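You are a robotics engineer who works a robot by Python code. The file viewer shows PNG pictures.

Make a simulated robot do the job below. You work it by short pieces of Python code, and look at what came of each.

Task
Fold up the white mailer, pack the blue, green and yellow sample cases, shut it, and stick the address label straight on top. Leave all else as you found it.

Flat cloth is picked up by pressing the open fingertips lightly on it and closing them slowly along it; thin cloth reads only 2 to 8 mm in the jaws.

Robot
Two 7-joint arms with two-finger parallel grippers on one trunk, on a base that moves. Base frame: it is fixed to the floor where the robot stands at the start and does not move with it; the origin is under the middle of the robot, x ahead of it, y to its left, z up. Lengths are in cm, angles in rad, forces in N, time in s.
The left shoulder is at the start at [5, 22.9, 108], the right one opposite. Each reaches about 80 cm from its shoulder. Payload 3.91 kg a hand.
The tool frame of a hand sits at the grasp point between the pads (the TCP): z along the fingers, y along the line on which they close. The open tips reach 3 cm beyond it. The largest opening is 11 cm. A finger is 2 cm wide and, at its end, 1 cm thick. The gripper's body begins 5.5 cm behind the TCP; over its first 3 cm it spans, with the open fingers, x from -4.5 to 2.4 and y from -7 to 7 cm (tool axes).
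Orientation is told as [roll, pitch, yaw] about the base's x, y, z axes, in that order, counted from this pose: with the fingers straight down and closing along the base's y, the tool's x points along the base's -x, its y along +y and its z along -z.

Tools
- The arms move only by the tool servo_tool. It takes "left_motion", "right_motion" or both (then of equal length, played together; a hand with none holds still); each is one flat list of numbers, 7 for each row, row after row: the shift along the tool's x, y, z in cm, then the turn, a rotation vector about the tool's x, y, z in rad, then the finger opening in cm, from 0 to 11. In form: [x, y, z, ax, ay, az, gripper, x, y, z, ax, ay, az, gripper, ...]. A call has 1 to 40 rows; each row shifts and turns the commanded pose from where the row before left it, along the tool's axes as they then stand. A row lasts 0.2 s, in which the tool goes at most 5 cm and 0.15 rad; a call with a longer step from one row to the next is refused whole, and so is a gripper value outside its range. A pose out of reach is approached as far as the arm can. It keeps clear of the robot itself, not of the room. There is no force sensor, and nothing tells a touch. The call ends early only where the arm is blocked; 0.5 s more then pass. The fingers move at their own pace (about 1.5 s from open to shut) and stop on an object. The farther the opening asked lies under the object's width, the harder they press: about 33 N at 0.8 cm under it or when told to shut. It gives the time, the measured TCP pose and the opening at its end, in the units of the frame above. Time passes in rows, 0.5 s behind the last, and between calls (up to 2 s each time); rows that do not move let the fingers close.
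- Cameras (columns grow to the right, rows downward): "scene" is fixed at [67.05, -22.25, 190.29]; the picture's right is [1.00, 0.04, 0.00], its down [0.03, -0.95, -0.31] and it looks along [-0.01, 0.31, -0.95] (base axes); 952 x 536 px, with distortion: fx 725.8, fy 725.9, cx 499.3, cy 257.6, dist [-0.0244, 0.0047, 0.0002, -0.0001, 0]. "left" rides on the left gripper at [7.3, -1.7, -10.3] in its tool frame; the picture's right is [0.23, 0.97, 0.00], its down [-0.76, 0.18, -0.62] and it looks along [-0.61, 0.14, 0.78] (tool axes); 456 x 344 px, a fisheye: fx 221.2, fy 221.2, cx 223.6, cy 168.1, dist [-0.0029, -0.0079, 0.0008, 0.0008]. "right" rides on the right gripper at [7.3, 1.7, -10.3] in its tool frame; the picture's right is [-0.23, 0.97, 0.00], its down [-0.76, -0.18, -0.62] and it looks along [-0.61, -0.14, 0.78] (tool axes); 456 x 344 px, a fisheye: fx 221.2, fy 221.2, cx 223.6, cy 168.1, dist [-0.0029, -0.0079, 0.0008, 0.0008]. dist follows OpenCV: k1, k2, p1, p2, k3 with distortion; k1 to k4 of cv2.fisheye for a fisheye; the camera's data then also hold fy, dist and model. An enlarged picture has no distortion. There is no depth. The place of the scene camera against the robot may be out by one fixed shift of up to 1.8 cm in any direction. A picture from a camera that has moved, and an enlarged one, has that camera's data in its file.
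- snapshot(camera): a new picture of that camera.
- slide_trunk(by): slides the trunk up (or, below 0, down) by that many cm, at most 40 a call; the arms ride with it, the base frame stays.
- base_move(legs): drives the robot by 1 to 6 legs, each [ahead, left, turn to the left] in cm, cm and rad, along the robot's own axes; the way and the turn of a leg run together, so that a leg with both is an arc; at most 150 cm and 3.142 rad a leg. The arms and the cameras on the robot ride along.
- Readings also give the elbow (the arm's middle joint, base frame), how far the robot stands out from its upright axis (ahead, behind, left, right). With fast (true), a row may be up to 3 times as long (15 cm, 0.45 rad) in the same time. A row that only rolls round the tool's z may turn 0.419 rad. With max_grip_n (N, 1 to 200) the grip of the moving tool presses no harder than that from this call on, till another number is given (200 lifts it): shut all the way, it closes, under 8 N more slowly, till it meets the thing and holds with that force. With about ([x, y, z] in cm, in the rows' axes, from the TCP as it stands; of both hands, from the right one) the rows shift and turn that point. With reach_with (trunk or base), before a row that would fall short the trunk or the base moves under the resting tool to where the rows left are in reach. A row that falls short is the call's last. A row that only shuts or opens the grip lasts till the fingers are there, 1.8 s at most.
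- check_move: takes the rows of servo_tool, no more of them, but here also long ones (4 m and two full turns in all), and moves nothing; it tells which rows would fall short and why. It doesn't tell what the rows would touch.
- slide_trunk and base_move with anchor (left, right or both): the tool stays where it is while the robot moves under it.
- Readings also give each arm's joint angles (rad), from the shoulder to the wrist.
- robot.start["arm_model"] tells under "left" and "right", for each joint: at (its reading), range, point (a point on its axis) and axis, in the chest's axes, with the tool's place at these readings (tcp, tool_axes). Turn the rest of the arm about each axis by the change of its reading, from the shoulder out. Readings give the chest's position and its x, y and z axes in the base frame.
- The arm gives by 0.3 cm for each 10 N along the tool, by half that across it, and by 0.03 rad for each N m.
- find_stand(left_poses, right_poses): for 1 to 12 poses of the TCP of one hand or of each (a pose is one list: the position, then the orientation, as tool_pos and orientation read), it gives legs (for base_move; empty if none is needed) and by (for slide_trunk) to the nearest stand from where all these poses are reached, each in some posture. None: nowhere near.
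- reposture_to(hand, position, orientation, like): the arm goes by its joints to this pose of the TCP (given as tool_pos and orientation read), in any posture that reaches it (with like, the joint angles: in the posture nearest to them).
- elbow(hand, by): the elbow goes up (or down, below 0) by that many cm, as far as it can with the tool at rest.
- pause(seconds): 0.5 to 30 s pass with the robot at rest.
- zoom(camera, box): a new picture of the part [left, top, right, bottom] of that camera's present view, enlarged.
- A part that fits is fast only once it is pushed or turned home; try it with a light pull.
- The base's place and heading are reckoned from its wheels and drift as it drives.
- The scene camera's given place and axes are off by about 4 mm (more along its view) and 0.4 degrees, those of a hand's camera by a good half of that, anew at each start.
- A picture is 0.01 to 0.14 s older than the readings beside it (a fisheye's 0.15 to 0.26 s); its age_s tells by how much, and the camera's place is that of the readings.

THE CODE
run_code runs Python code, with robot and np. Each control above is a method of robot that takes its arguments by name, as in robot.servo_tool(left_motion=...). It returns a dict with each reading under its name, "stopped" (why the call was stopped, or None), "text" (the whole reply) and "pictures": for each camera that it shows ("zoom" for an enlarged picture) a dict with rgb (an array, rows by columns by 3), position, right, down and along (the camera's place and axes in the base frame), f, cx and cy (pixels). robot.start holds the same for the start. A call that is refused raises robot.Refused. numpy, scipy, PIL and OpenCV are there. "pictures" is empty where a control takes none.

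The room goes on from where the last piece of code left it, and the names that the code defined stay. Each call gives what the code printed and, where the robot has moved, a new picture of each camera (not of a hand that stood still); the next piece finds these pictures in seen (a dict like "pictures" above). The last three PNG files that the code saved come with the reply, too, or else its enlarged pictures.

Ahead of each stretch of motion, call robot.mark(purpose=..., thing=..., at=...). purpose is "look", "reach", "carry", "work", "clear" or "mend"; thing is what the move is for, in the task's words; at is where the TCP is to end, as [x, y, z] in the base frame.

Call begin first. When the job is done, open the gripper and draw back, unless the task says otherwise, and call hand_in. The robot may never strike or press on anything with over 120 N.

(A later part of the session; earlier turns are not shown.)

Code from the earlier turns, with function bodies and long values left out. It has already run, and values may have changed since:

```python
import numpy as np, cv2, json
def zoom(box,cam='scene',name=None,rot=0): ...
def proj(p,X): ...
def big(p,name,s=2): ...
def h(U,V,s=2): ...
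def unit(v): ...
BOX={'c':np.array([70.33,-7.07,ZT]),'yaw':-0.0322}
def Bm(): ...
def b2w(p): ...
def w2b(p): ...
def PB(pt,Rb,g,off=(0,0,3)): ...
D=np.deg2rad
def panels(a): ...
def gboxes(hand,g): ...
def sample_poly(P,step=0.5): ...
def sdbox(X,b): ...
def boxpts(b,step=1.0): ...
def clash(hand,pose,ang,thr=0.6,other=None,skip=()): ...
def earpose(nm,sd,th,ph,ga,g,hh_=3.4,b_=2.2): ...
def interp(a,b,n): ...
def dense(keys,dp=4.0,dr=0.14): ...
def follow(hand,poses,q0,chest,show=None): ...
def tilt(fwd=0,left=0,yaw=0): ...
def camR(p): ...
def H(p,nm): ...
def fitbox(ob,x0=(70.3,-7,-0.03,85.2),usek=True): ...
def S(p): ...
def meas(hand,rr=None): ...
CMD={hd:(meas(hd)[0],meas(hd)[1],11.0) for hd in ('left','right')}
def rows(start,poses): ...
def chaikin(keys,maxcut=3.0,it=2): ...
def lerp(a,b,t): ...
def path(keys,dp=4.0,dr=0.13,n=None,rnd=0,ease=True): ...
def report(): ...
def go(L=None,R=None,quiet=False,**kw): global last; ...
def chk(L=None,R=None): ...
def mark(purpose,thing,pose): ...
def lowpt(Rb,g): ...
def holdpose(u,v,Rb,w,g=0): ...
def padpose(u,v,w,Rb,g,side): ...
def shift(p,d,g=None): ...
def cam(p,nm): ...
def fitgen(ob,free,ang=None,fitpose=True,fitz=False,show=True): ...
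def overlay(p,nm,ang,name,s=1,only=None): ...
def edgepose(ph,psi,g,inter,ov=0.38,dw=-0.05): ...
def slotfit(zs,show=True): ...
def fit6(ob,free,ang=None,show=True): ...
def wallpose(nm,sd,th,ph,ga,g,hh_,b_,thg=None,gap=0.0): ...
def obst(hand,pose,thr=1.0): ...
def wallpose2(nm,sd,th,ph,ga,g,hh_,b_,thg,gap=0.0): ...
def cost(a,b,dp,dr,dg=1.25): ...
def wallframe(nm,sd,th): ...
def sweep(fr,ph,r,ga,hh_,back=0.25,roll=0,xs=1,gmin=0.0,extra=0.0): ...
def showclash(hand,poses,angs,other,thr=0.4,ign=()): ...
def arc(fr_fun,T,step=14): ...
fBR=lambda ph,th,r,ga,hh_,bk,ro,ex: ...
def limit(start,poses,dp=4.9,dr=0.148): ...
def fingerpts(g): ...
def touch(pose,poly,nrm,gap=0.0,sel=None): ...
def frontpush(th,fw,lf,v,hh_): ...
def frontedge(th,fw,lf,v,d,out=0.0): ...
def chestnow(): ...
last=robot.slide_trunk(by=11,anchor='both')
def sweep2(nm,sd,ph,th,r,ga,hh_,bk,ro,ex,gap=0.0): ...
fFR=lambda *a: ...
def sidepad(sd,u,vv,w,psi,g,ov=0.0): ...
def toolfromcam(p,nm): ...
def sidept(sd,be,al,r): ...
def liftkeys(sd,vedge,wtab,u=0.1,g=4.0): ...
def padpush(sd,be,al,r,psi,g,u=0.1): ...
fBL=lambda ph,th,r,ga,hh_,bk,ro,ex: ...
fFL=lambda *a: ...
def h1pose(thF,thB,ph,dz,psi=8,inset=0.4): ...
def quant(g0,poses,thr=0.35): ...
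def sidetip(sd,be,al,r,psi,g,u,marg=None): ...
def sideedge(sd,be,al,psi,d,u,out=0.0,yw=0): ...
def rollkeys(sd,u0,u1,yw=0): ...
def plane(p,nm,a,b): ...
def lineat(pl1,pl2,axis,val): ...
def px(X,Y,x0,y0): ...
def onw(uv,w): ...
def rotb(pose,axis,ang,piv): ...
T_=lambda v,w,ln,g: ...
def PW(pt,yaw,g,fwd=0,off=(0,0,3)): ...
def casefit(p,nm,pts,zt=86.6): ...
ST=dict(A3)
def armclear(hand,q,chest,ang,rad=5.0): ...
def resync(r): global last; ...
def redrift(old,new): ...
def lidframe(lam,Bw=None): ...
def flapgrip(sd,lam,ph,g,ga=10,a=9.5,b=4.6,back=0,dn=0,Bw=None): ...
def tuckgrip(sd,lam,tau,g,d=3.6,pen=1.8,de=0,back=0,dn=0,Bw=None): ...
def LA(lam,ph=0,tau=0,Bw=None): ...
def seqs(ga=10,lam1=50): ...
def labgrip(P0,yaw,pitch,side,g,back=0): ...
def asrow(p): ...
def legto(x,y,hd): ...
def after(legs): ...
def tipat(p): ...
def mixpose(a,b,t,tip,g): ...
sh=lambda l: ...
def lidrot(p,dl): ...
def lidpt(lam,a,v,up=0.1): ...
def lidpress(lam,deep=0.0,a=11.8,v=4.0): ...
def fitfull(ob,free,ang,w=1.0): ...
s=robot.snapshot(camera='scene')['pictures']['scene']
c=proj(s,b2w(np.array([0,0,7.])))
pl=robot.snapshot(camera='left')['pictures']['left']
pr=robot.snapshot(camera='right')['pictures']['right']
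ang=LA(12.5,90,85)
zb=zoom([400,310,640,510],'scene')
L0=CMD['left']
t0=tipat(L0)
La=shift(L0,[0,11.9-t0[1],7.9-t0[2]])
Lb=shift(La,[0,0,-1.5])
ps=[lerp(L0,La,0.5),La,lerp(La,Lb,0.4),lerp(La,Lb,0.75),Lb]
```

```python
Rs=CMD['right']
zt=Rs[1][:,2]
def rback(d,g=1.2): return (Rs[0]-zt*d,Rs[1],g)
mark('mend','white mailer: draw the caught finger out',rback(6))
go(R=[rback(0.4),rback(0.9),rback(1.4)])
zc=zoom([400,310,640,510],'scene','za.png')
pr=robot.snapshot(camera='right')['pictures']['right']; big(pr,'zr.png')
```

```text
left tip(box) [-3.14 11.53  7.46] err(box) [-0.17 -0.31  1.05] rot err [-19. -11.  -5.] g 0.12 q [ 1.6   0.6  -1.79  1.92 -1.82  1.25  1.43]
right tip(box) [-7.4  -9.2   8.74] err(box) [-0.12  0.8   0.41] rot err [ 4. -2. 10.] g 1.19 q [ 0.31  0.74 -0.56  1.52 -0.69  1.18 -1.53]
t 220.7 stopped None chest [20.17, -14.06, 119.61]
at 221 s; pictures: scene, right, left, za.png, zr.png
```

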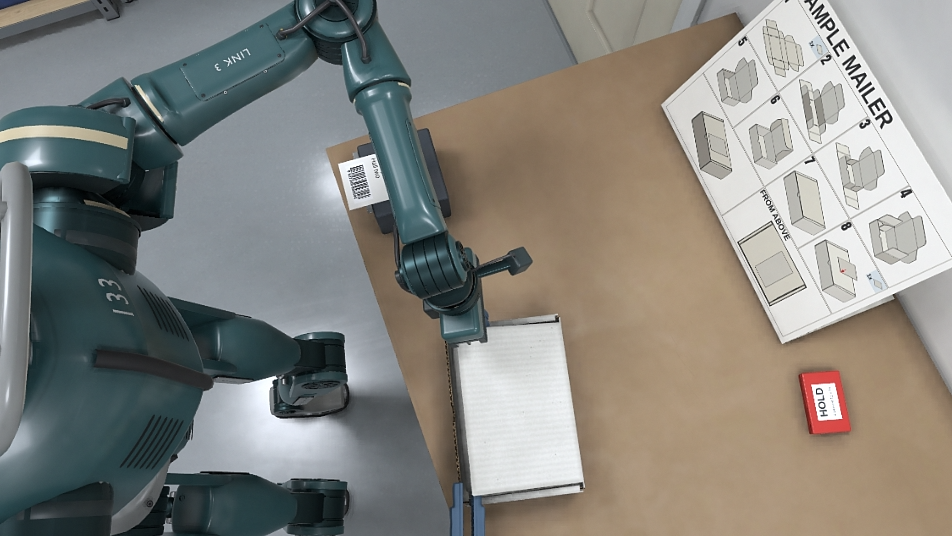

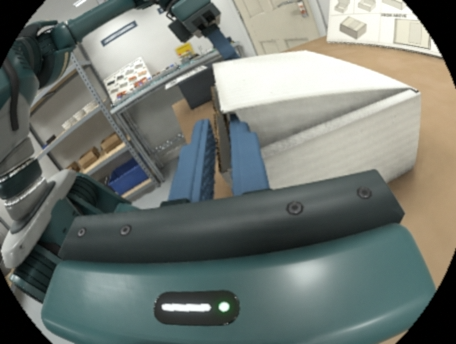

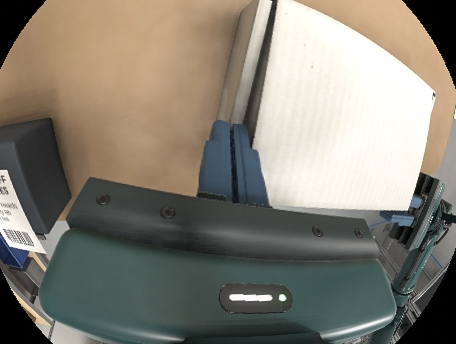

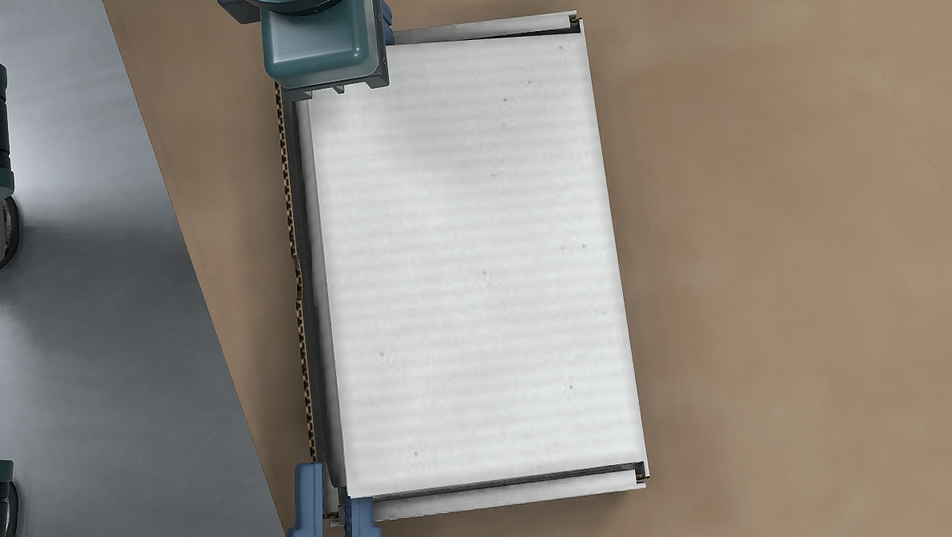

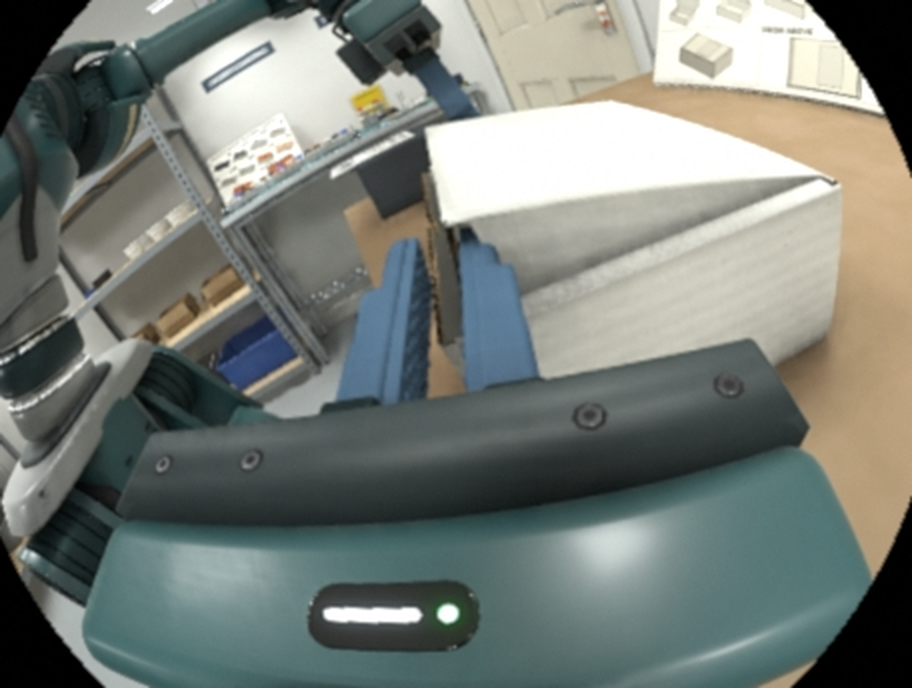

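```python
Lc=shift(Lb,[0,0,-0.65])
Rc=CMD['right']
piv=np.array([-6.3,-11.0,9.0])
def rstep(d,deg,up=0.15):
    p=shift(rback(d),[0,0,up])
    pv=piv-Bm().T@zt*(d-1.4)*0.4
    return rotb(p,[1,0,0],-deg,pv)
for d,deg in [(1.7,2),(2.1,5),(2.6,8)]:
    p=rstep(d,deg); print(tipat(p),Bm().T@p[1][:,2])
```

```text
[ -7.28 -10.33   8.43] [0.11 0.99 0.  ]
[ -7.33 -10.76   8.39] [ 0.11  0.99 -0.05]
[ -7.38 -11.28   8.39] [ 0.11  0.99 -0.1 ]
at 221 s; pictures: none, as the robot has not moved
```

```python
mark('mend','white mailer: draw the caught finger out',rback(6))
go(L=[Lc]*4,R=[Rc,rstep(1.7,2,0.2),rstep(2.1,5,0.3),rstep(2.6,8,0.35)])
zc=zoom([400,310,640,510],'scene','za.png')
pr=robot.snapshot(camera='right')['pictures']['right']; big(pr,'zr.png')
```

```text
time: 222.0
left_tool_pos: [64.52, -1.13, 95.45]
left_orientation: [0.107, 0.219, -2.985]
left_width: 0.27
left_joint angles: [1.592, 0.604, -1.78, 1.916, -1.826, 1.237, 1.426]
left_elbow: [48.52, 27.25, 119.64]
right_tool_pos: [64.12, -25.48, 93.73]
right_orientation: [-1.3, 1.388, -2.824]
right_width: 1.19
right_joint angles: [0.33, 0.791, -0.578, 1.569, -0.74, 1.14, -1.48]
right_elbow: [38.31, -56.89, 98.69]
left joints allow a turn about the tool's z of: [4.363, -1.571]
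right joints allow a turn about the tool's z of: [5.411, -1.745]
trunk travel left (down, up): [-41.7, 8.6]
robot x, y, heading: [20.49, -13.92, 0.083]
stands out: [52.4, 29.5, 45.2, 51.4]
chest position: [20.39, -14.11, 119.48]
chest axes: [[0.9962, 0.0869, 0.0003], [-0.0869, 0.9962, -0.0002], [-0.0004, 0.0002, 1.0]]
stopped in row 4 (left hand): the arm was blocked; the commanded pose is now the measured one
left tip(box) [-2.98 11.02  7.44] err(box) [-0.   -0.77  1.67] rot err [-34. -16.  -9.] g 0.27 q [ 1.59  0.6  -1.78  1.92 -1.83  1.24  1.43]
right tip(box) [-7.36 -9.7   8.48] err(box) [ 0.04  1.55 -0.26] rot err [53.  6.  8.] g 1.19 q [ 0.33  0.79 -0.58  1.57 -0.74  1.14 -1.48]
t 222.0 stopped stopped in row 4 (left hand): the arm was blocked; the commanded pose is now the measured one chest [20.39, -14.11, 119.48]
at 222 s; pictures: scene, right, left, za.png, zr.png
```

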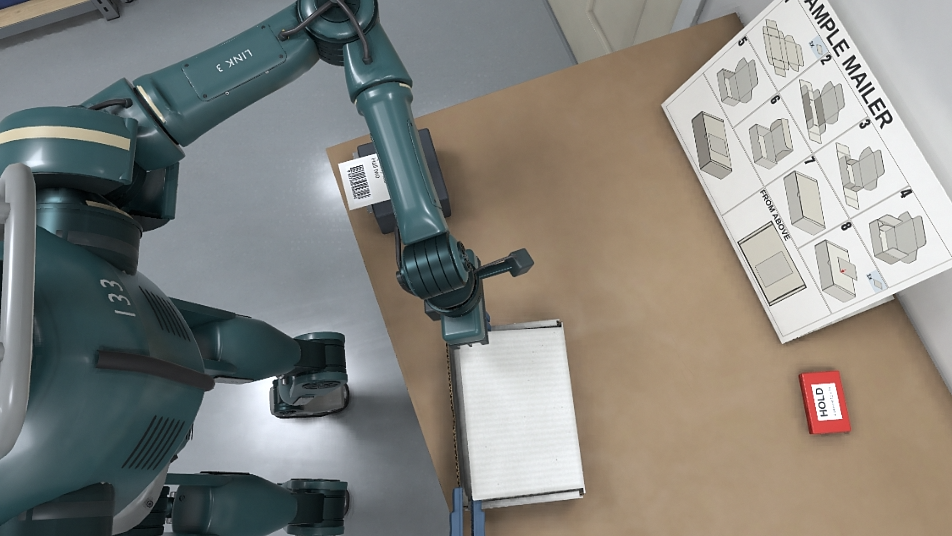

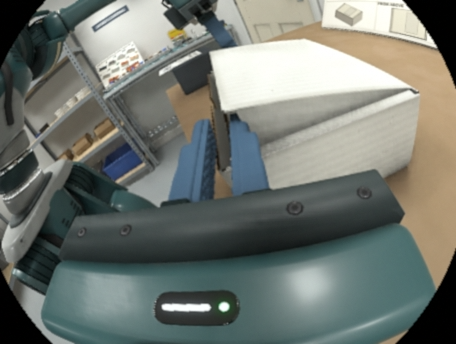

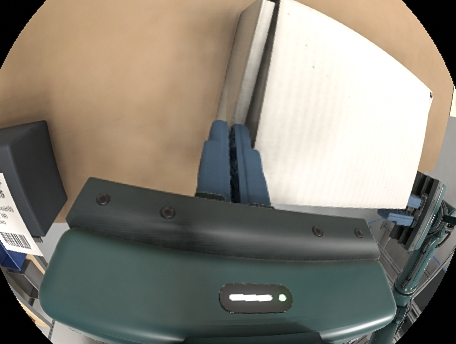

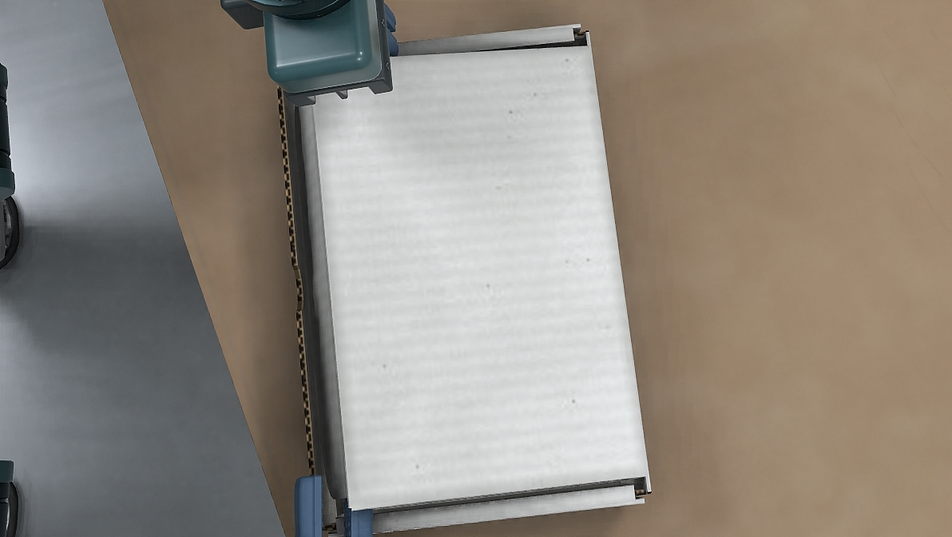

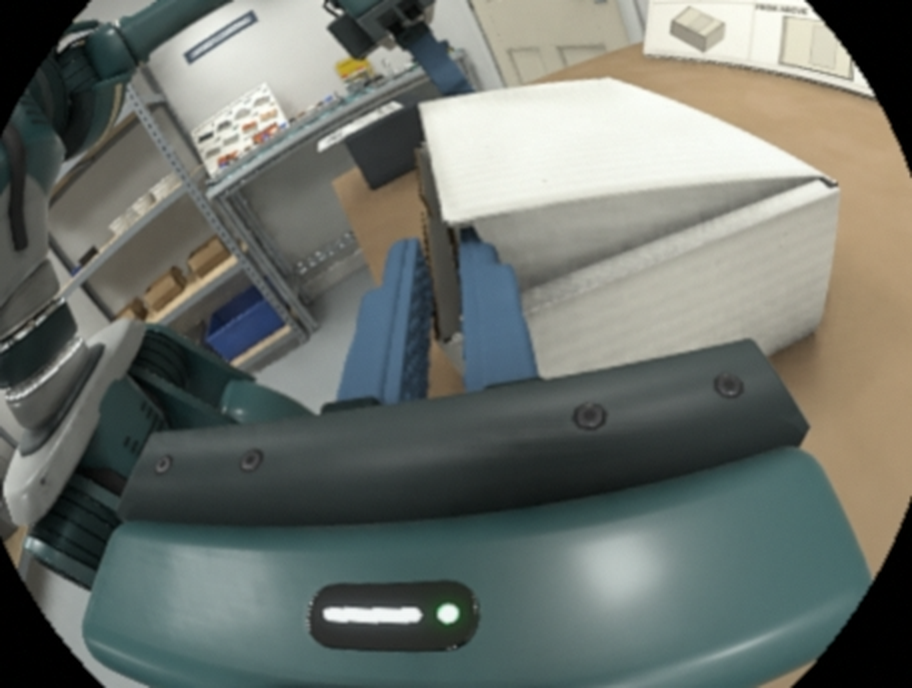

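```python
resync(last)
print(last['text'][-400:])
z1=zoom([195,90,285,170],'right','z1.png')
z2=zoom([455,470,510,520],'scene','z2.png')
z3=zoom([370,160,456,250],'left','z3.png')
```

```text
base [20.49, -13.92, 0.083] stopped stopped in row 4 (left hand): the arm was blocked; the commanded pose is now the measured one t 222.0
allow a turn about the tool's z of: [5.411, -1.745]
trunk travel left (down, up): [-41.7, 8.6]
robot x, y, heading: [20.49, -13.92, 0.083]
stands out: [52.4, 29.5, 45.2, 51.4]
chest position: [20.39, -14.11, 119.48]
chest axes: [[0.9962, 0.0869, 0.0003], [-0.0869, 0.9962, -0.0002], [-0.0004, 0.0002, 1.0]]
stopped in row 4 (left hand): the arm was blocked; the commanded pose is now the measured one
at 222 s; pictures: z1.png, z2.png, z3.png
```

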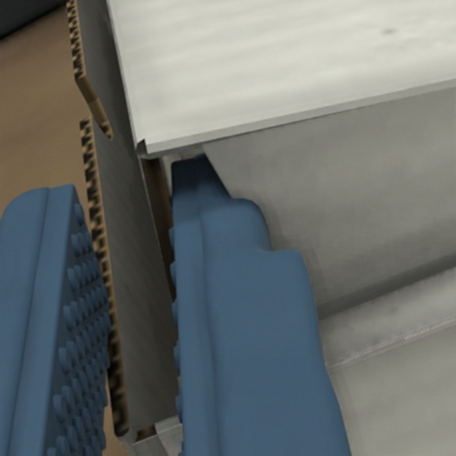

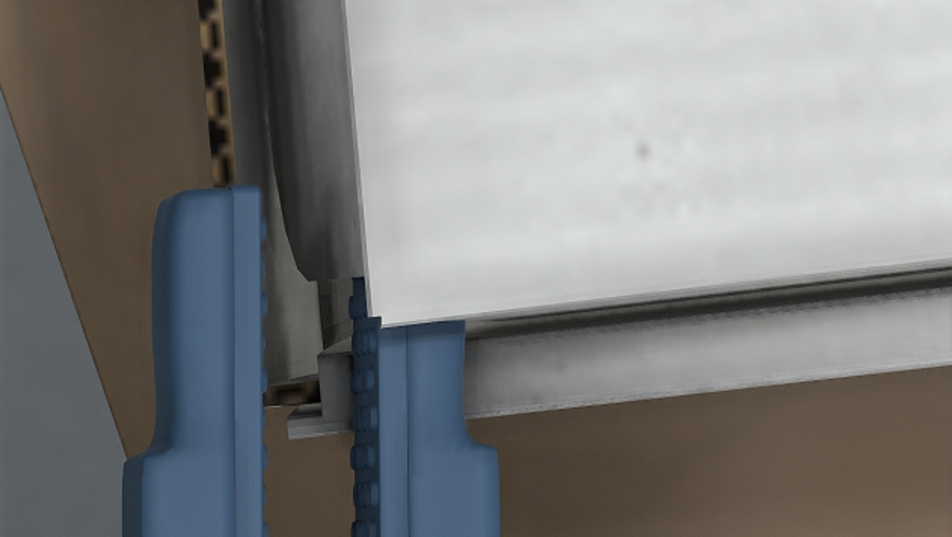

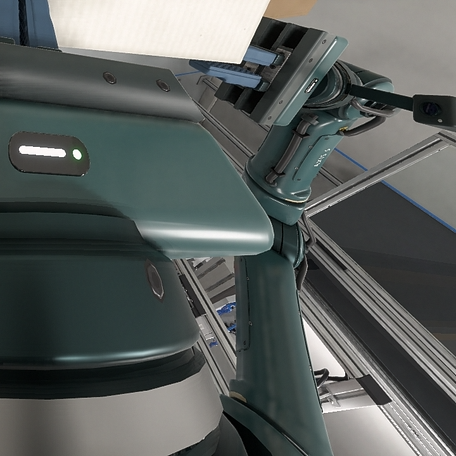

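```python
r=robot.pause(seconds=0.5); last=r; report(); resync(r)
zs=zoom([400,310,640,510],'scene','za.png')
pr=robot.snapshot(camera='right')['pictures']['right']; big(pr,'zr.png')
pl=robot.snapshot(camera='left')['pictures']['left']; big(pl,'zl.png')
```

```text
left tip(box) [-2.98 11.05  7.44] err(box) [0.   0.01 0.  ] rot err [ 6.  2. -1.] g 0.29 q [ 1.59  0.6  -1.78  1.92 -1.83  1.24  1.43]
right tip(box) [-7.37 -9.7   8.48] err(box) [0. 0. 0.] rot err [-0.  1.  1.] g 1.19 q [ 0.33  0.79 -0.58  1.57 -0.74  1.14 -1.48]
t 222.6 stopped None chest [20.41, -14.13, 119.52]
base [20.49, -13.91, 0.083] stopped None t 222.6
at 223 s; pictures: scene, za.png, zr.png, zl.png
```

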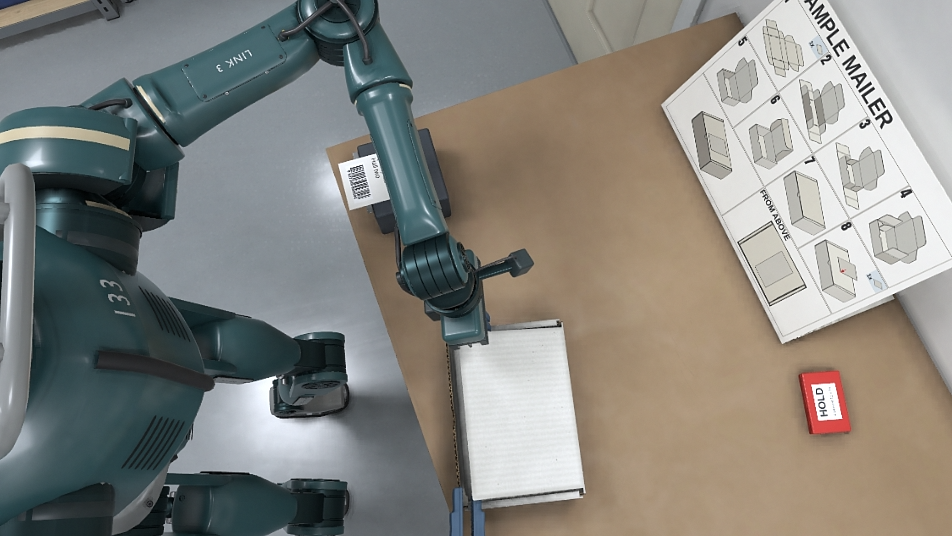

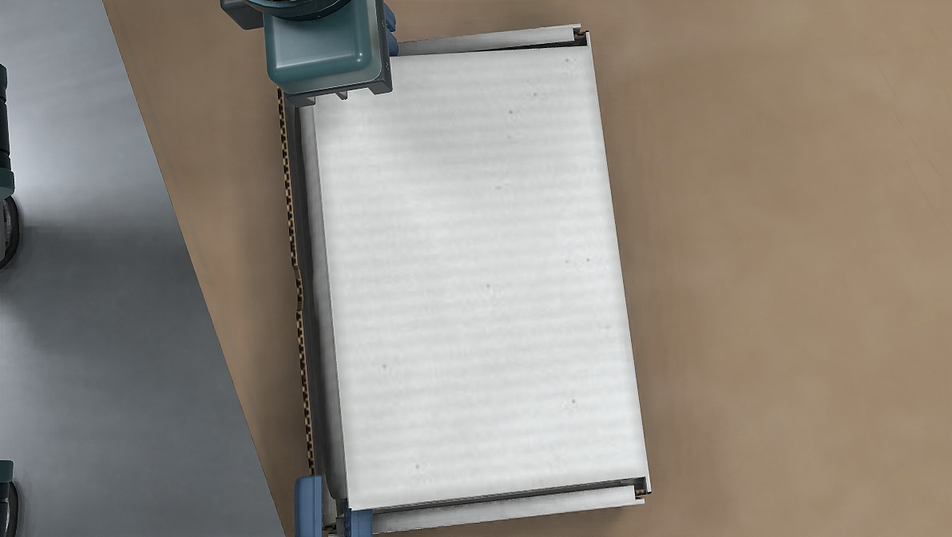

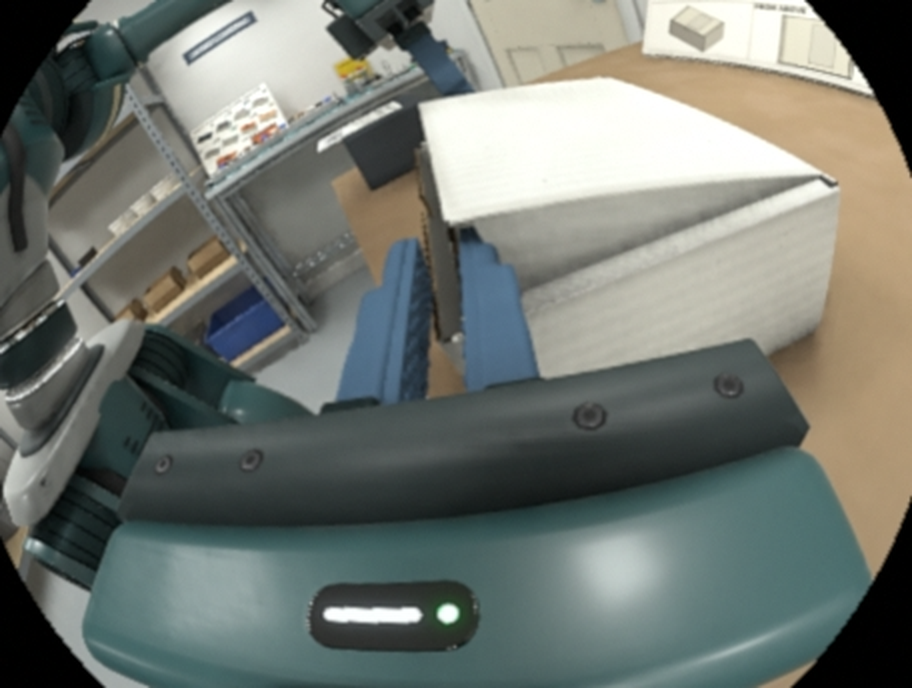

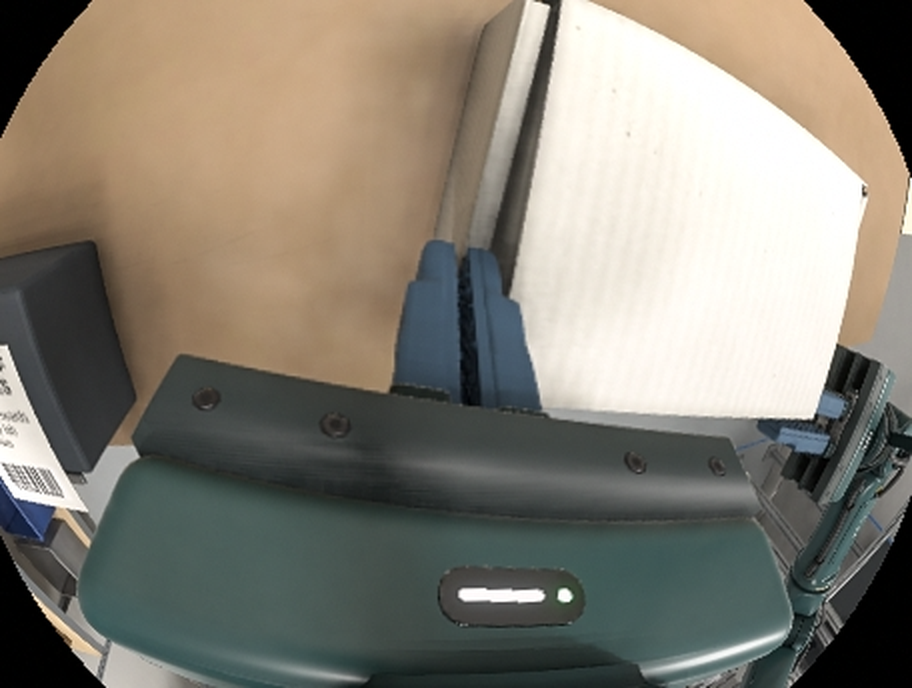

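```python
ob=[('scene',zs,(579,25),('oL',2)),('scene',zs,(590,32),('B',2)),('scene',zs,(651,492),('B',3)),('scene',zs,(644,503),('oR',2)),('scene',zs,(349,509),('lid',3)),
    ('right',pr,h(419,104),('lid',2)),('right',pr,h(447,221),('lid',3)),('right',pr,h(836,183),('B',3)),('right',pr,h(606,79),('B',2)),
    ('left',pl,h(822,418),('lid',3)),('left',pl,h(866,183),('B',3))]
ang=LA(12.5,90,85)
c,yaw,a=fitgen(ob,['lid'],ang); print('lam',180-a['lid']-ST['B'])
fitfull(ob,['lid'],ang)
c2,yaw2,a2=fitgen(ob[5:],['lid'],ang); print('lam',180-a2['lid']-ST['B'])
```

```text
c [ 69.89 -12.89  85.1 ] yaw 0.1389 {'lid': 78.5} res [0.23 0.23 0.14 0.24 0.13 0.13 0.14 0.16 0.25 0.31 0.32]
lam 12.957767517551616
c [ 77.78 -11.8   81.63] yaw 0.140 roll -0.2 pitch -48.2 {'lid': 29.6} [0.21 0.23 0.13 0.2  0.15 0.09 0.2  0.06 0.07 0.3  0.18]
corner heights {'FR': -9.02, 'FL': -9.1, 'BR': 2.16, 'BL': 2.09}
c [ 69.91 -12.97  85.1 ] yaw 0.1428 {'lid': 78.5} res [0.13 0.15 0.21 0.24 0.23 0.33]
lam 12.957767517551616
at 223 s; pictures: none, as the robot has not moved
```

```python
BOX['c']=np.array([69.9,-12.92,85.1]); BOX['yaw']=0.14
R0p=CMD['right']; print(tipat(R0p),Bm().T@R0p[1])
O_,_,_=lidframe(13.0)
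def lifted(lam,psi=0,g=1.2):
    # rotation about the hinge: raising the front = rotation about +v
    p=rotb(R0p,[0,1,0],lam-13.0,O_)
    p=rotb(p,[0,1,0],psi,lidpt(lam,14.43,0,up=0))
    return (p[0],p[1],g)
for lam,psi in [(13,0),(20,0),(27,0),(27,12),(27,25)]:
    p=lifted(lam,psi); print(lam,psi,tipat(p),Bm().T@p[1][:,0], 'root',lidpt(lam,14.43,0,up=0))
Rp=[lifted(15),lifted(18),lifted(21.5),lifted(25),lifted(27,3),lifted(27,10),lifted(27,17),lifted(27,22),lifted(27,25)]
Lh=shift(CMD['left'],[0,0,-0.45])
chk(R=Rp)
print(clash('left',Lh,LA(27,90,65)))
```

```text
[-7.21 -8.65  8.48] [[ 0.18  0.98  0.09]
 [ 0.03 -0.09  0.99]
 [ 0.98 -0.18 -0.05]]
13 0 [-7.21 -8.65  8.48] [0.18 0.03 0.98] root [-6.45  0.   10.42]
20 0 [-6.94 -8.65 10.28] [0.3  0.03 0.95] root [-5.95  0.   12.11]
27 0 [-6.46 -8.65 12.03] [0.41 0.03 0.91] root [-5.25  0.   13.73]
27 12 [-6.78 -8.65 12.32] [0.59 0.03 0.8 ] root [-5.25  0.   13.73]
27 25 [-7.06 -8.65 12.7 ] [0.76 0.03 0.65] root [-5.25  0.   13.73]
right 9 every row is in reach
[('tip+', 'eFL', -0.19), ('tip+', 'fL', 0.57), ('root+', 'fL', 0.35), ('tip+', 'oL', -0.43), ('tip-', 'oL', 0.47), ('tip+', 'sL', -0.44), ('tip-', 'sL', 0.5), ('tip+', 'iL', 0.09)]
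at 223 s; pictures: scene
```

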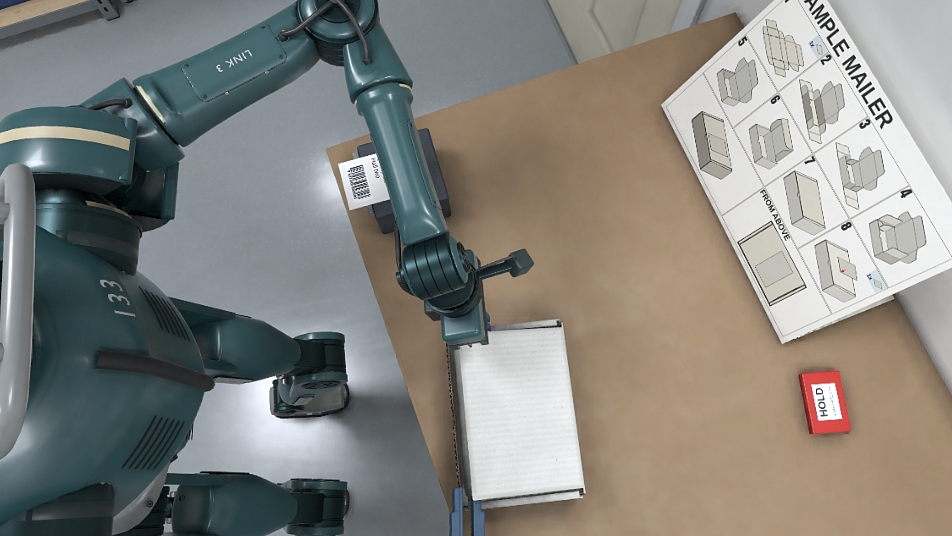

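```python
mark('mend','white mailer: raise the lid to free the finger',lifted(27,25))
Rp=[lifted(13.5),lifted(16),lifted(19.5),lifted(23),lifted(25.8),lifted(27)]
go(L=[Lh]*6,R=Rp)
z1=zoom([170,70,310,200],'right','z1.png')
zs=zoom([400,310,640,510],'scene','za.png')
```

```text
left tip(box) [-3.16 11.94  7.38] err(box) [-0.13 -0.16  0.39] rot err [-11.  -4.  -4.] g 0.01 q [ 1.59  0.61 -1.78  1.92 -1.83  1.23  1.43]
right tip(box) [-6.74 -8.48 11.83] err(box) [-0.26  0.17 -0.18] rot err [ -8. -10.   8.] g 1.2 q [ 0.43  0.85 -0.63  1.63 -0.72  1.11 -1.16]
t 224.0 stopped None chest [20.36, -14.11, 119.52]
at 224 s; pictures: scene, right, z1.png, za.png
```

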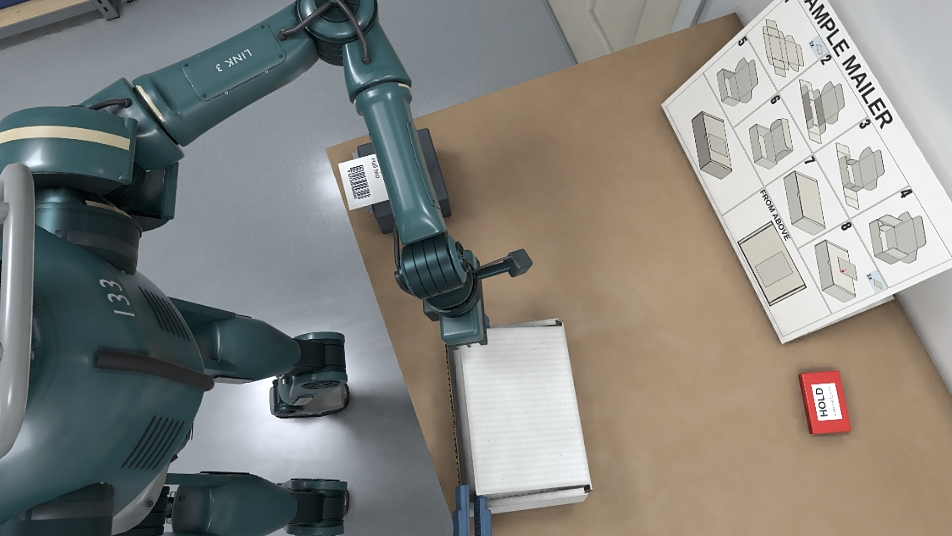

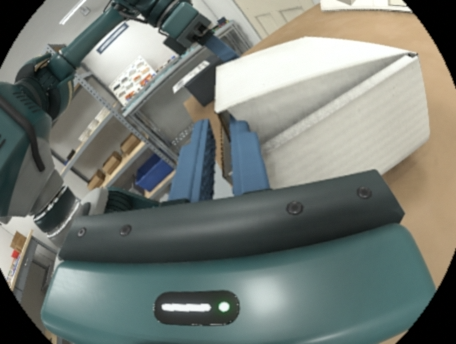

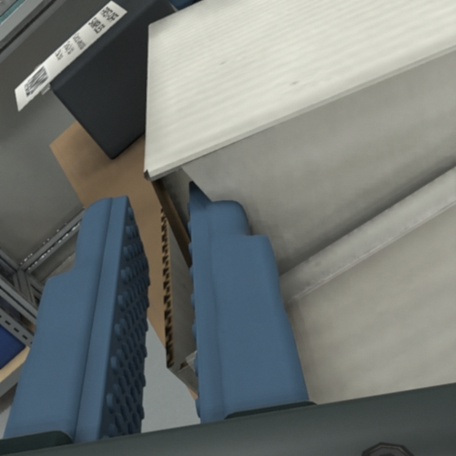

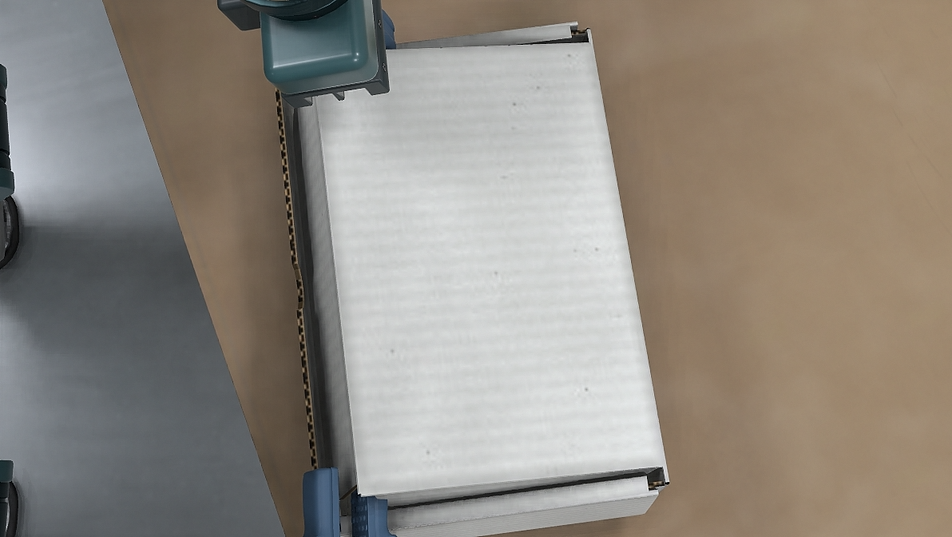

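```python
pr=robot.snapshot(camera='right')['pictures']['right']; big(pr,'zr.png')
pl=robot.snapshot(camera='left')['pictures']['left']; big(pl,'zl.png')
z2=zoom([440,450,530,530],'scene','z2.png')
```

```text
at 224 s; pictures: zr.png, zl.png, z2.png
```

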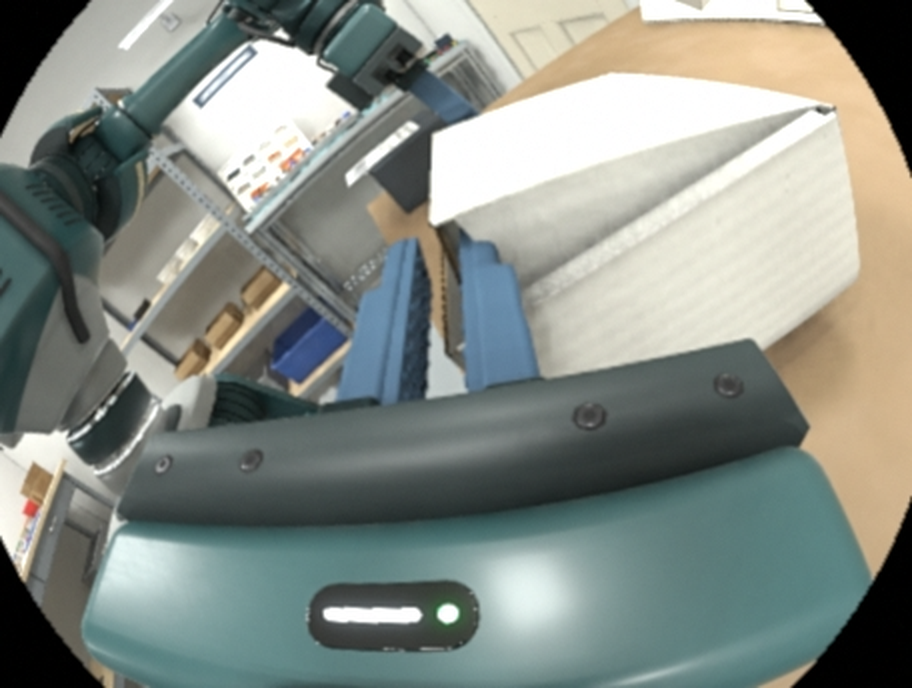

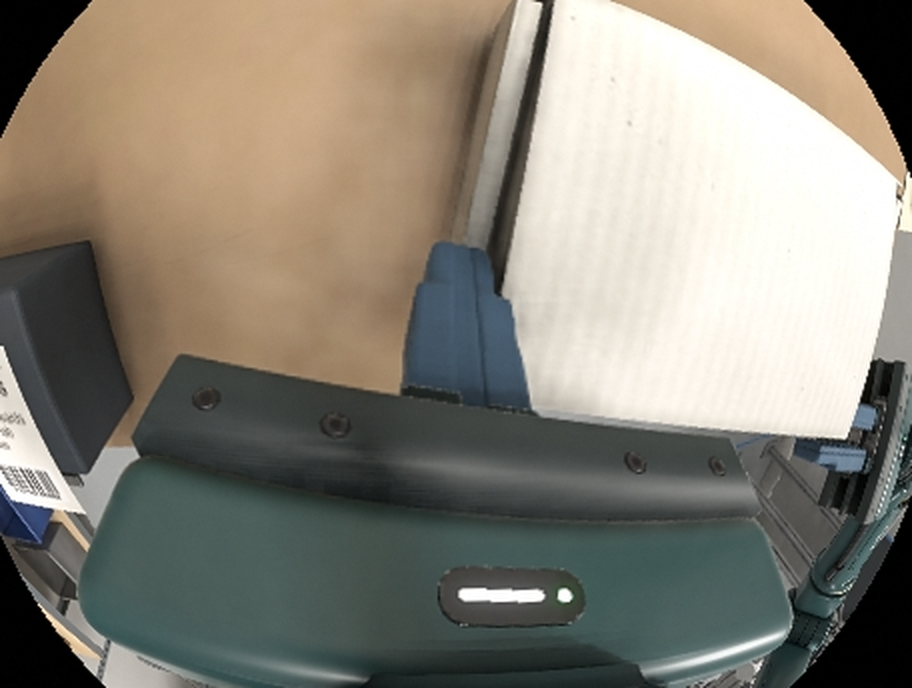

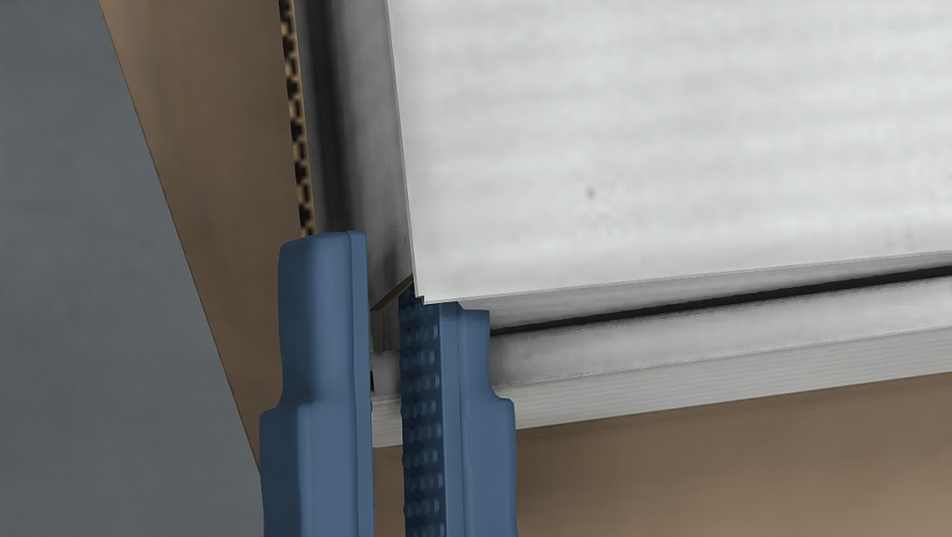

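```python
ob=[('scene',zs,(577,23),('oL',2)),('scene',zs,(591,30),('B',2)),('scene',zs,(668,483),('B',3)),('scene',zs,(658,494),('oR',2)),('scene',zs,(646,513),('oR',1)),('scene',zs,(358,494),('lid',3)),
    ('right',pr,h(432,134),('lid',2)),('right',pr,h(430,223),('lid',3)),('right',pr,h(836,113),('oR',2)),('right',pr,h(859,274),('oR',1)),('right',pr,h(613,73),('B',2)),
    ('left',pl,h(847,438),('lid',3))]
ang=LA(13,90,85)
cT,RT,aT=fitfull(ob,['lid'],ang); print('lam',180-aT['lid']-ST['B'])
cT2,RT2,aT2=fitfull(ob,['lid','B'],ang); print('lam',180-aT2['lid']-aT2['B'])
for u in (0,3,5):
    print(u,'strip mid',w2b(cT+RT@np.array([u,-11.2,7.37])),'lid edge',w2b(cT+RT@np.array([u,-10.52,7.28+(7.6-u)*np.tan(D(180-aT['lid']-ST['B']))])))
print('L tip',tipat(meas('left')), 'left strip',w2b(cT+RT@np.array([-3,11.2,7.37])))
```

```text
c [ 70.08 -13.59  86.56] yaw 0.146 roll -7.4 pitch 0.9 {'lid': 77.2} [0.39 0.22 0.36 0.15 0.17 0.07 0.19 0.19 0.09 0.16 0.3  0.19]
corner heights {'FR': 3.06, 'FL': 0.08, 'BR': 2.83, 'BL': -0.14}
lam 14.209737055072694
c [ 70.05 -13.66  86.44] yaw 0.148 roll -7.5 pitch -0.7 {'lid': 78.8, 'B': 85.9} [0.17 0.13 0.26 0.14 0.17 0.02 0.26 0.24 0.06 0.18 0.22 0.23]
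corner heights {'FR': 2.76, 'FL': -0.25, 'BR': 2.94, 'BL': -0.07}
lam 15.379104571503191
0 strip mid [  0.27 -10.85  10.2 ] lid edge [ 0.29 -9.94 11.93]
3 strip mid [  3.27 -10.84  10.15] lid edge [  3.28 -10.03  11.13]
5 strip mid [  5.27 -10.83  10.12] lid edge [  5.27 -10.08  10.6 ]
L tip [-3.16 11.94  7.38] left strip [-2.89 11.35  7.38]
at 224 s; pictures: none, as the robot has not moved
```

```python
RLs=tilt(4,-3,180)
def onstrip(fr,dn=0.0,u=3.6,vv=-11.95):
    # fr=1: tilted as now, fr=0: flat
    pt=np.array([u,vv,7.45]); Pt=w2b(cT+RT@pt); 
    p=Pt*fr+pt*(1-fr)+np.array([0,0,-dn])
    return PB(p,RLs,0)
L0=CMD['left']
k=[L0,shift(L0,[0,0.5,4.5]),PB([0,6,15.5],tilt(9,2,180),0),PB([3.6,-10.5,15.5],RLs,0),onstrip(1,-2.0)]
Lp=path(k,dp=4.5,rnd=2)
print(len(Lp)); 
for p in Lp: print(tipat(p))
chk(L=Lp+[onstrip(1),onstrip(0,0.6)])
for Lq in (onstrip(1,-2),onstrip(1),onstrip(0,0.3)):
    print([ (psi,clash('left',Lq,LA(27,90,65),other=lifted(27,psi),skip=tuple(panels(ang).keys()))) for psi in (0,12,25)])
print(clash('left',onstrip(0,0),LA(27,90,65)))
```

```text
9
[-3.03 12.41  9.42]
[-2.09 10.56 12.65]
[-0.69  7.35 14.5 ]
[ 0.46  3.66 15.37]
[ 1.36 -0.24 15.49]
[ 2.22 -4.16 15.49]
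[ 3.07 -8.07 15.38]
[  3.72 -10.98  14.06]
[  3.87 -11.57  12.32]
left 11 left hand would fall short: row 8, 9, 11 (row 8: joint 2 at its end (1 is at the shoulder); short by 0.7 cm and 0.0 rad; no clear posture reaches the last pose from here; it does with the base 10.0 cm ahead and 0.0 to the left; it does with the tool turned by [-0.157, -0.209, -0.017] rad about the base axes; with reach_with the robot looks for a place from which the rows are in reach)
[(0, []), (12, []), (25, [])]
[(0, []), (12, []), (25, [])]
[(0, []), (12, [('body', 'right:cam', 1.82)]), (25, [('body', 'right:cam', 1.64)])]
[('tip-', 'eBR', 0.59), ('tip-', 'lid', 0.45), ('root-', 'lid', 0.32), ('tip-', 'fR', 0.38), ('root-', 'fR', 0.3), ('tip+', 'oR', 0.31), ('tip-', 'oR', 0.05), ('tip+', 'sR', 0.3), ('tip-', 'sR', 0.02), ('tip-', 'iR', 0.06)]
at 224 s; pictures: scene
```

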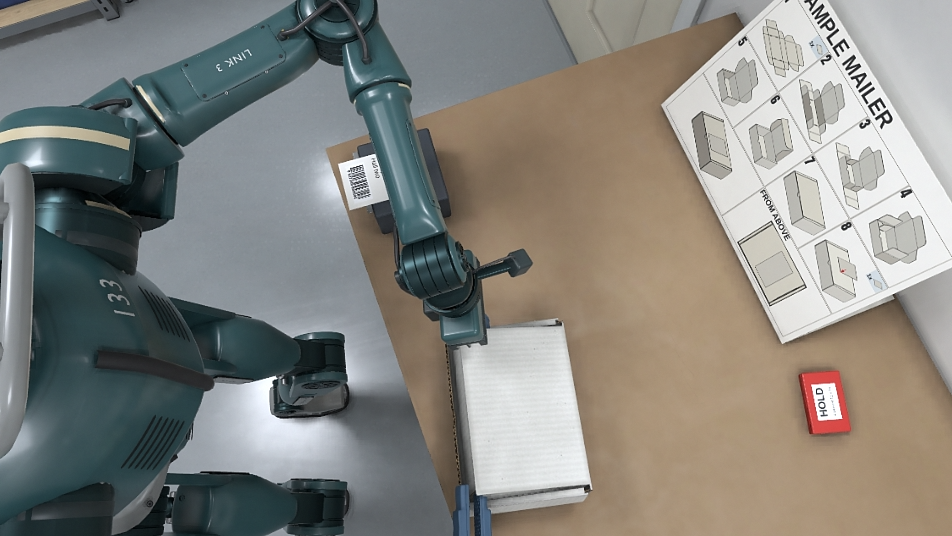

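```python
def trial(u,fw,lf,yaw=180,vv=-11.95):
    Rq=tilt(fw,lf,yaw)
    def os_(fr,dn=0):
        pt=np.array([u,vv,7.45]); Pt=w2b(cT+RT@pt); return PB(Pt*fr+pt*(1-fr)+np.array([0,0,-dn]),Rq,0)
    ps=[shift(L0,[0,0.5,4.5]),PB([u,-10.5,14.5],Rq,0),os_(1),os_(0,0.8)]
    t=robot.check_move(left_motion=rows(CMD['left'],ps))['text']
    cl=[c for c in clash('left',os_(0,0),LA(27,90,65),thr=0.5,other=lifted(27,25)) if c[1] in('lid','fR') or ':' in c[1]]
    print(u,fw,lf,yaw,t[:110],cl)
for u in (2,3.6,5):
    for fw,lf in ((12,0),(20,0),(28,0),(20,3),(28,-3)):
        trial(u,fw,lf)
```

```text
2 12 0 180 every row is in reach [('tip-', 'lid', 0.38), ('root-', 'lid', -0.12), ('tip-', 'fR', 0.38), ('root-', 'fR', -0.12)]
2 20 0 180 every row is in reach [('tip-', 'lid', 0.38), ('root-', 'lid', -0.12), ('tip-', 'fR', 0.38), ('root-', 'fR', -0.12), ('rear', 'right:tip-', 1.65), ('rear', 'right:root-', 1.56), ('body', 'right:body', 1.31)]
2 28 0 180 every row is in reach [('tip-', 'lid', 0.38), ('root-', 'lid', -0.12), ('body', 'lid', 0.43), ('tip-', 'fR', 0.38), ('root-', 'fR', -0.12), ('body', 'fR', 0.45), ('body', 'right:tip+', 1.8), ('rear', 'right:tip+', 1.49), ('body', 'right:root+', 1.67), ('rear', 'right:root+', 1.28), ('body', 'right:hold+', 1.33), ('rear', 'right:tip-', 0.17), ('rear', 'right:root-', 0.1), ('body', 'right:hold-', 1.81), ('rear', 'right:hold-', 1.81), ('wrist', 'right:hold-', 1.75), ('body', 'right:body', 0.09), ('wrist', 'right:body', 0.86)]
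2 20 3 180 every row is in reach [('tip-', 'lid', 0.24), ('root-', 'lid', -0.31), ('tip-', 'fR', 0.24), ('root-', 'fR', -0.32), ('rear', 'right:tip-', 1.64), ('rear', 'right:root-', 1.6), ('body', 'right:body', 1.48)]
2 28 -3 180 every row is in reach [('root-', 'lid', 0.03), ('tip-', 'fR', 0.37), ('root-', 'fR', 0.0), ('body', 'fR', 0.49), ('body', 'right:tip+', 1.81), ('rear', 'right:tip+', 1.53), ('body', 'right:root+', 1.57), ('rear', 'right:root+', 1.14), ('body', 'right:hold+', 1.19), ('rear', 'right:hold+', 1.88), ('rear', 'right:tip-', 0.19), ('rear', 'right:root-', -0.02), ('wrist', 'right:root-', 1.88), ('body', 'right:hold-', 1.76), ('rear', 'right:hold-', 1.31), ('wrist', 'right:hold-', 1.51), ('body', 'right:body', 0.02), ('wrist', 'right:body', 0.26), ('body', 'right:cam', 1.8)]
3.6 12 0 180 every row is in reach [('tip-', 'lid', 0.38), ('root-', 'lid', -0.09), ('tip-', 'fR', 0.38), ('root-', 'fR', 0.05)]
3.6 20 0 180 every row is in reach [('tip-', 'lid', 0.38), ('root-', 'lid', -0.12), ('tip-', 'fR', 0.38), ('root-', 'fR', -0.12)]
3.6 28 0 180 every row is in reach [('tip-', 'lid', 0.38), ('root-', 'lid', -0.12), ('tip-', 'fR', 0.38), ('root-', 'fR', -0.12), ('rear', 'right:tip+', 1.34), ('rear', 'right:root+', 1.23), ('rear', 'right:tip-', 1.38), ('rear', 'right:root-', 1.36), ('body', 'right:body', 1.3), ('wrist', 'right:body', 1.59)]
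3.6 20 3 180 every row is in reach [('tip-', 'lid', 0.26), ('root-', 'lid', -0.26), ('tip-', 'fR', 0.25), ('root-', 'fR', -0.27)]
3.6 28 -3 180 every row is in reach [('tip-', 'lid', 0.45), ('root-', 'lid', 0.01), ('tip-', 'fR', 0.37), ('root-', 'fR', 0.01), ('rear', 'right:tip+', 1.36), ('rear', 'right:root+', 1.13), ('rear', 'right:hold+', 1.82), ('rear', 'right:tip-', 1.39), ('rear', 'right:root-', 1.33), ('rear', 'right:hold-', 1.8), ('body', 'right:body', 1.19), ('wrist', 'right:body', 1.21), ('body', 'right:cam', 1.73)]
5 12 0 180 every row is in reach [('tip-', 'lid', 0.38), ('tip-', 'fR', 0.38)]
5 20 0 180 every row is in reach [('tip-', 'lid', 0.38), ('root-', 'lid', 0.14), ('tip-', 'fR', 0.38), ('root-', 'fR', 0.23)]
5 28 0 180 every row is in reach [('tip-', 'lid', 0.38), ('root-', 'lid', -0.06), ('tip-', 'fR', 0.38), ('root-', 'fR', -0.12)]
5 20 3 180 every row is in reach [('tip-', 'lid', 0.27), ('root-', 'lid', 0.08), ('tip-', 'fR', 0.27), ('root-', 'fR', 0.2)]
5 28 -3 180 every row is in reach [('tip-', 'lid', 0.4), ('root-', 'lid', 0.05), ('tip-', 'fR', 0.37), ('root-', 'fR', 0.0), ('body', 'right:cam', 1.74)]
at 224 s; pictures: scene
```

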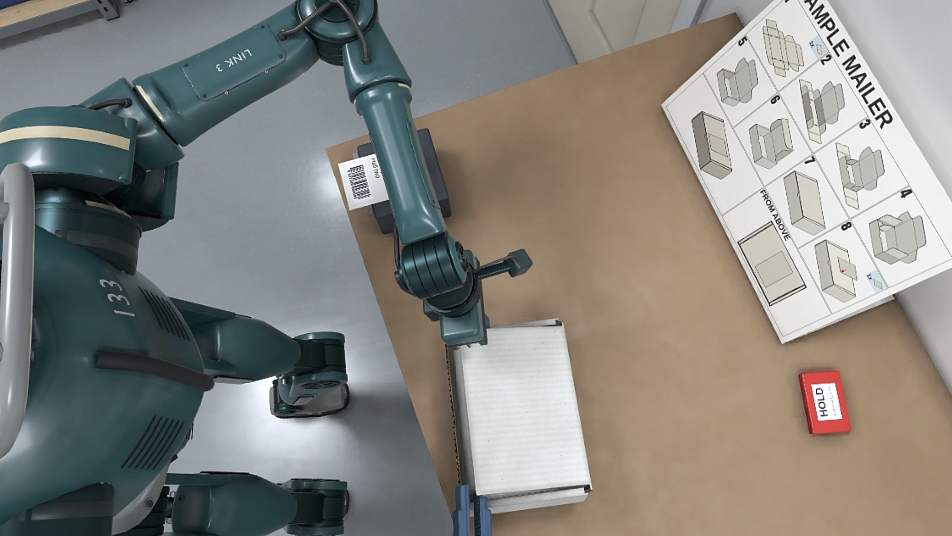

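```python
RLs=tilt(12,0,180)
def onstrip(fr,dn=0.0,u=4.5,vv=-11.95):
    pt=np.array([u,vv,7.45]); Pt=w2b(cT+RT@pt); 
    return PB(Pt*fr+pt*(1-fr)+np.array([0,0,-dn]),RLs,0)
k=[L0,shift(L0,[0,0.6,4.5]),PB([1,6,14.8],tilt(12,3,180),0),PB([4.6,-10.8,14.8],RLs,0),onstrip(1,-1.8)]
Lp=path(k,dp=4.5,rnd=2)
chk(L=Lp+[onstrip(1),onstrip(0,0.8)])
mark('mend','white mailer: press its right wall down',onstrip(0,0.6))
go(L=Lp)
pl=robot.snapshot(camera='left')['pictures']['left']; big(pl,'zl.png')
pr=robot.snapshot(camera='right')['pictures']['right']; big(pr,'zr.png')
zs=zoom([400,310,640,530],'scene','za.png')
```

```text
left 11 every row is in reach
left tip(box) [  4.64 -11.67  11.97] err(box) [-0.13 -0.1  -0.13] rot err [-3.  3. -0.] g 0.01 q [ 1.6  -0.36 -1.69  0.69 -1.64  1.41  1.11]
right tip(box) [-6.54 -8.75 11.92] err(box) [-0.09 -0.11 -0.14] rot err [ 9. -2.  0.] g 1.19 q [ 0.42  0.84 -0.62  1.62 -0.7   1.11 -1.17]
t 226.3 stopped None chest [20.42, -14.12, 119.52]
at 226 s; pictures: scene, left, zl.png, zr.png, za.png
```

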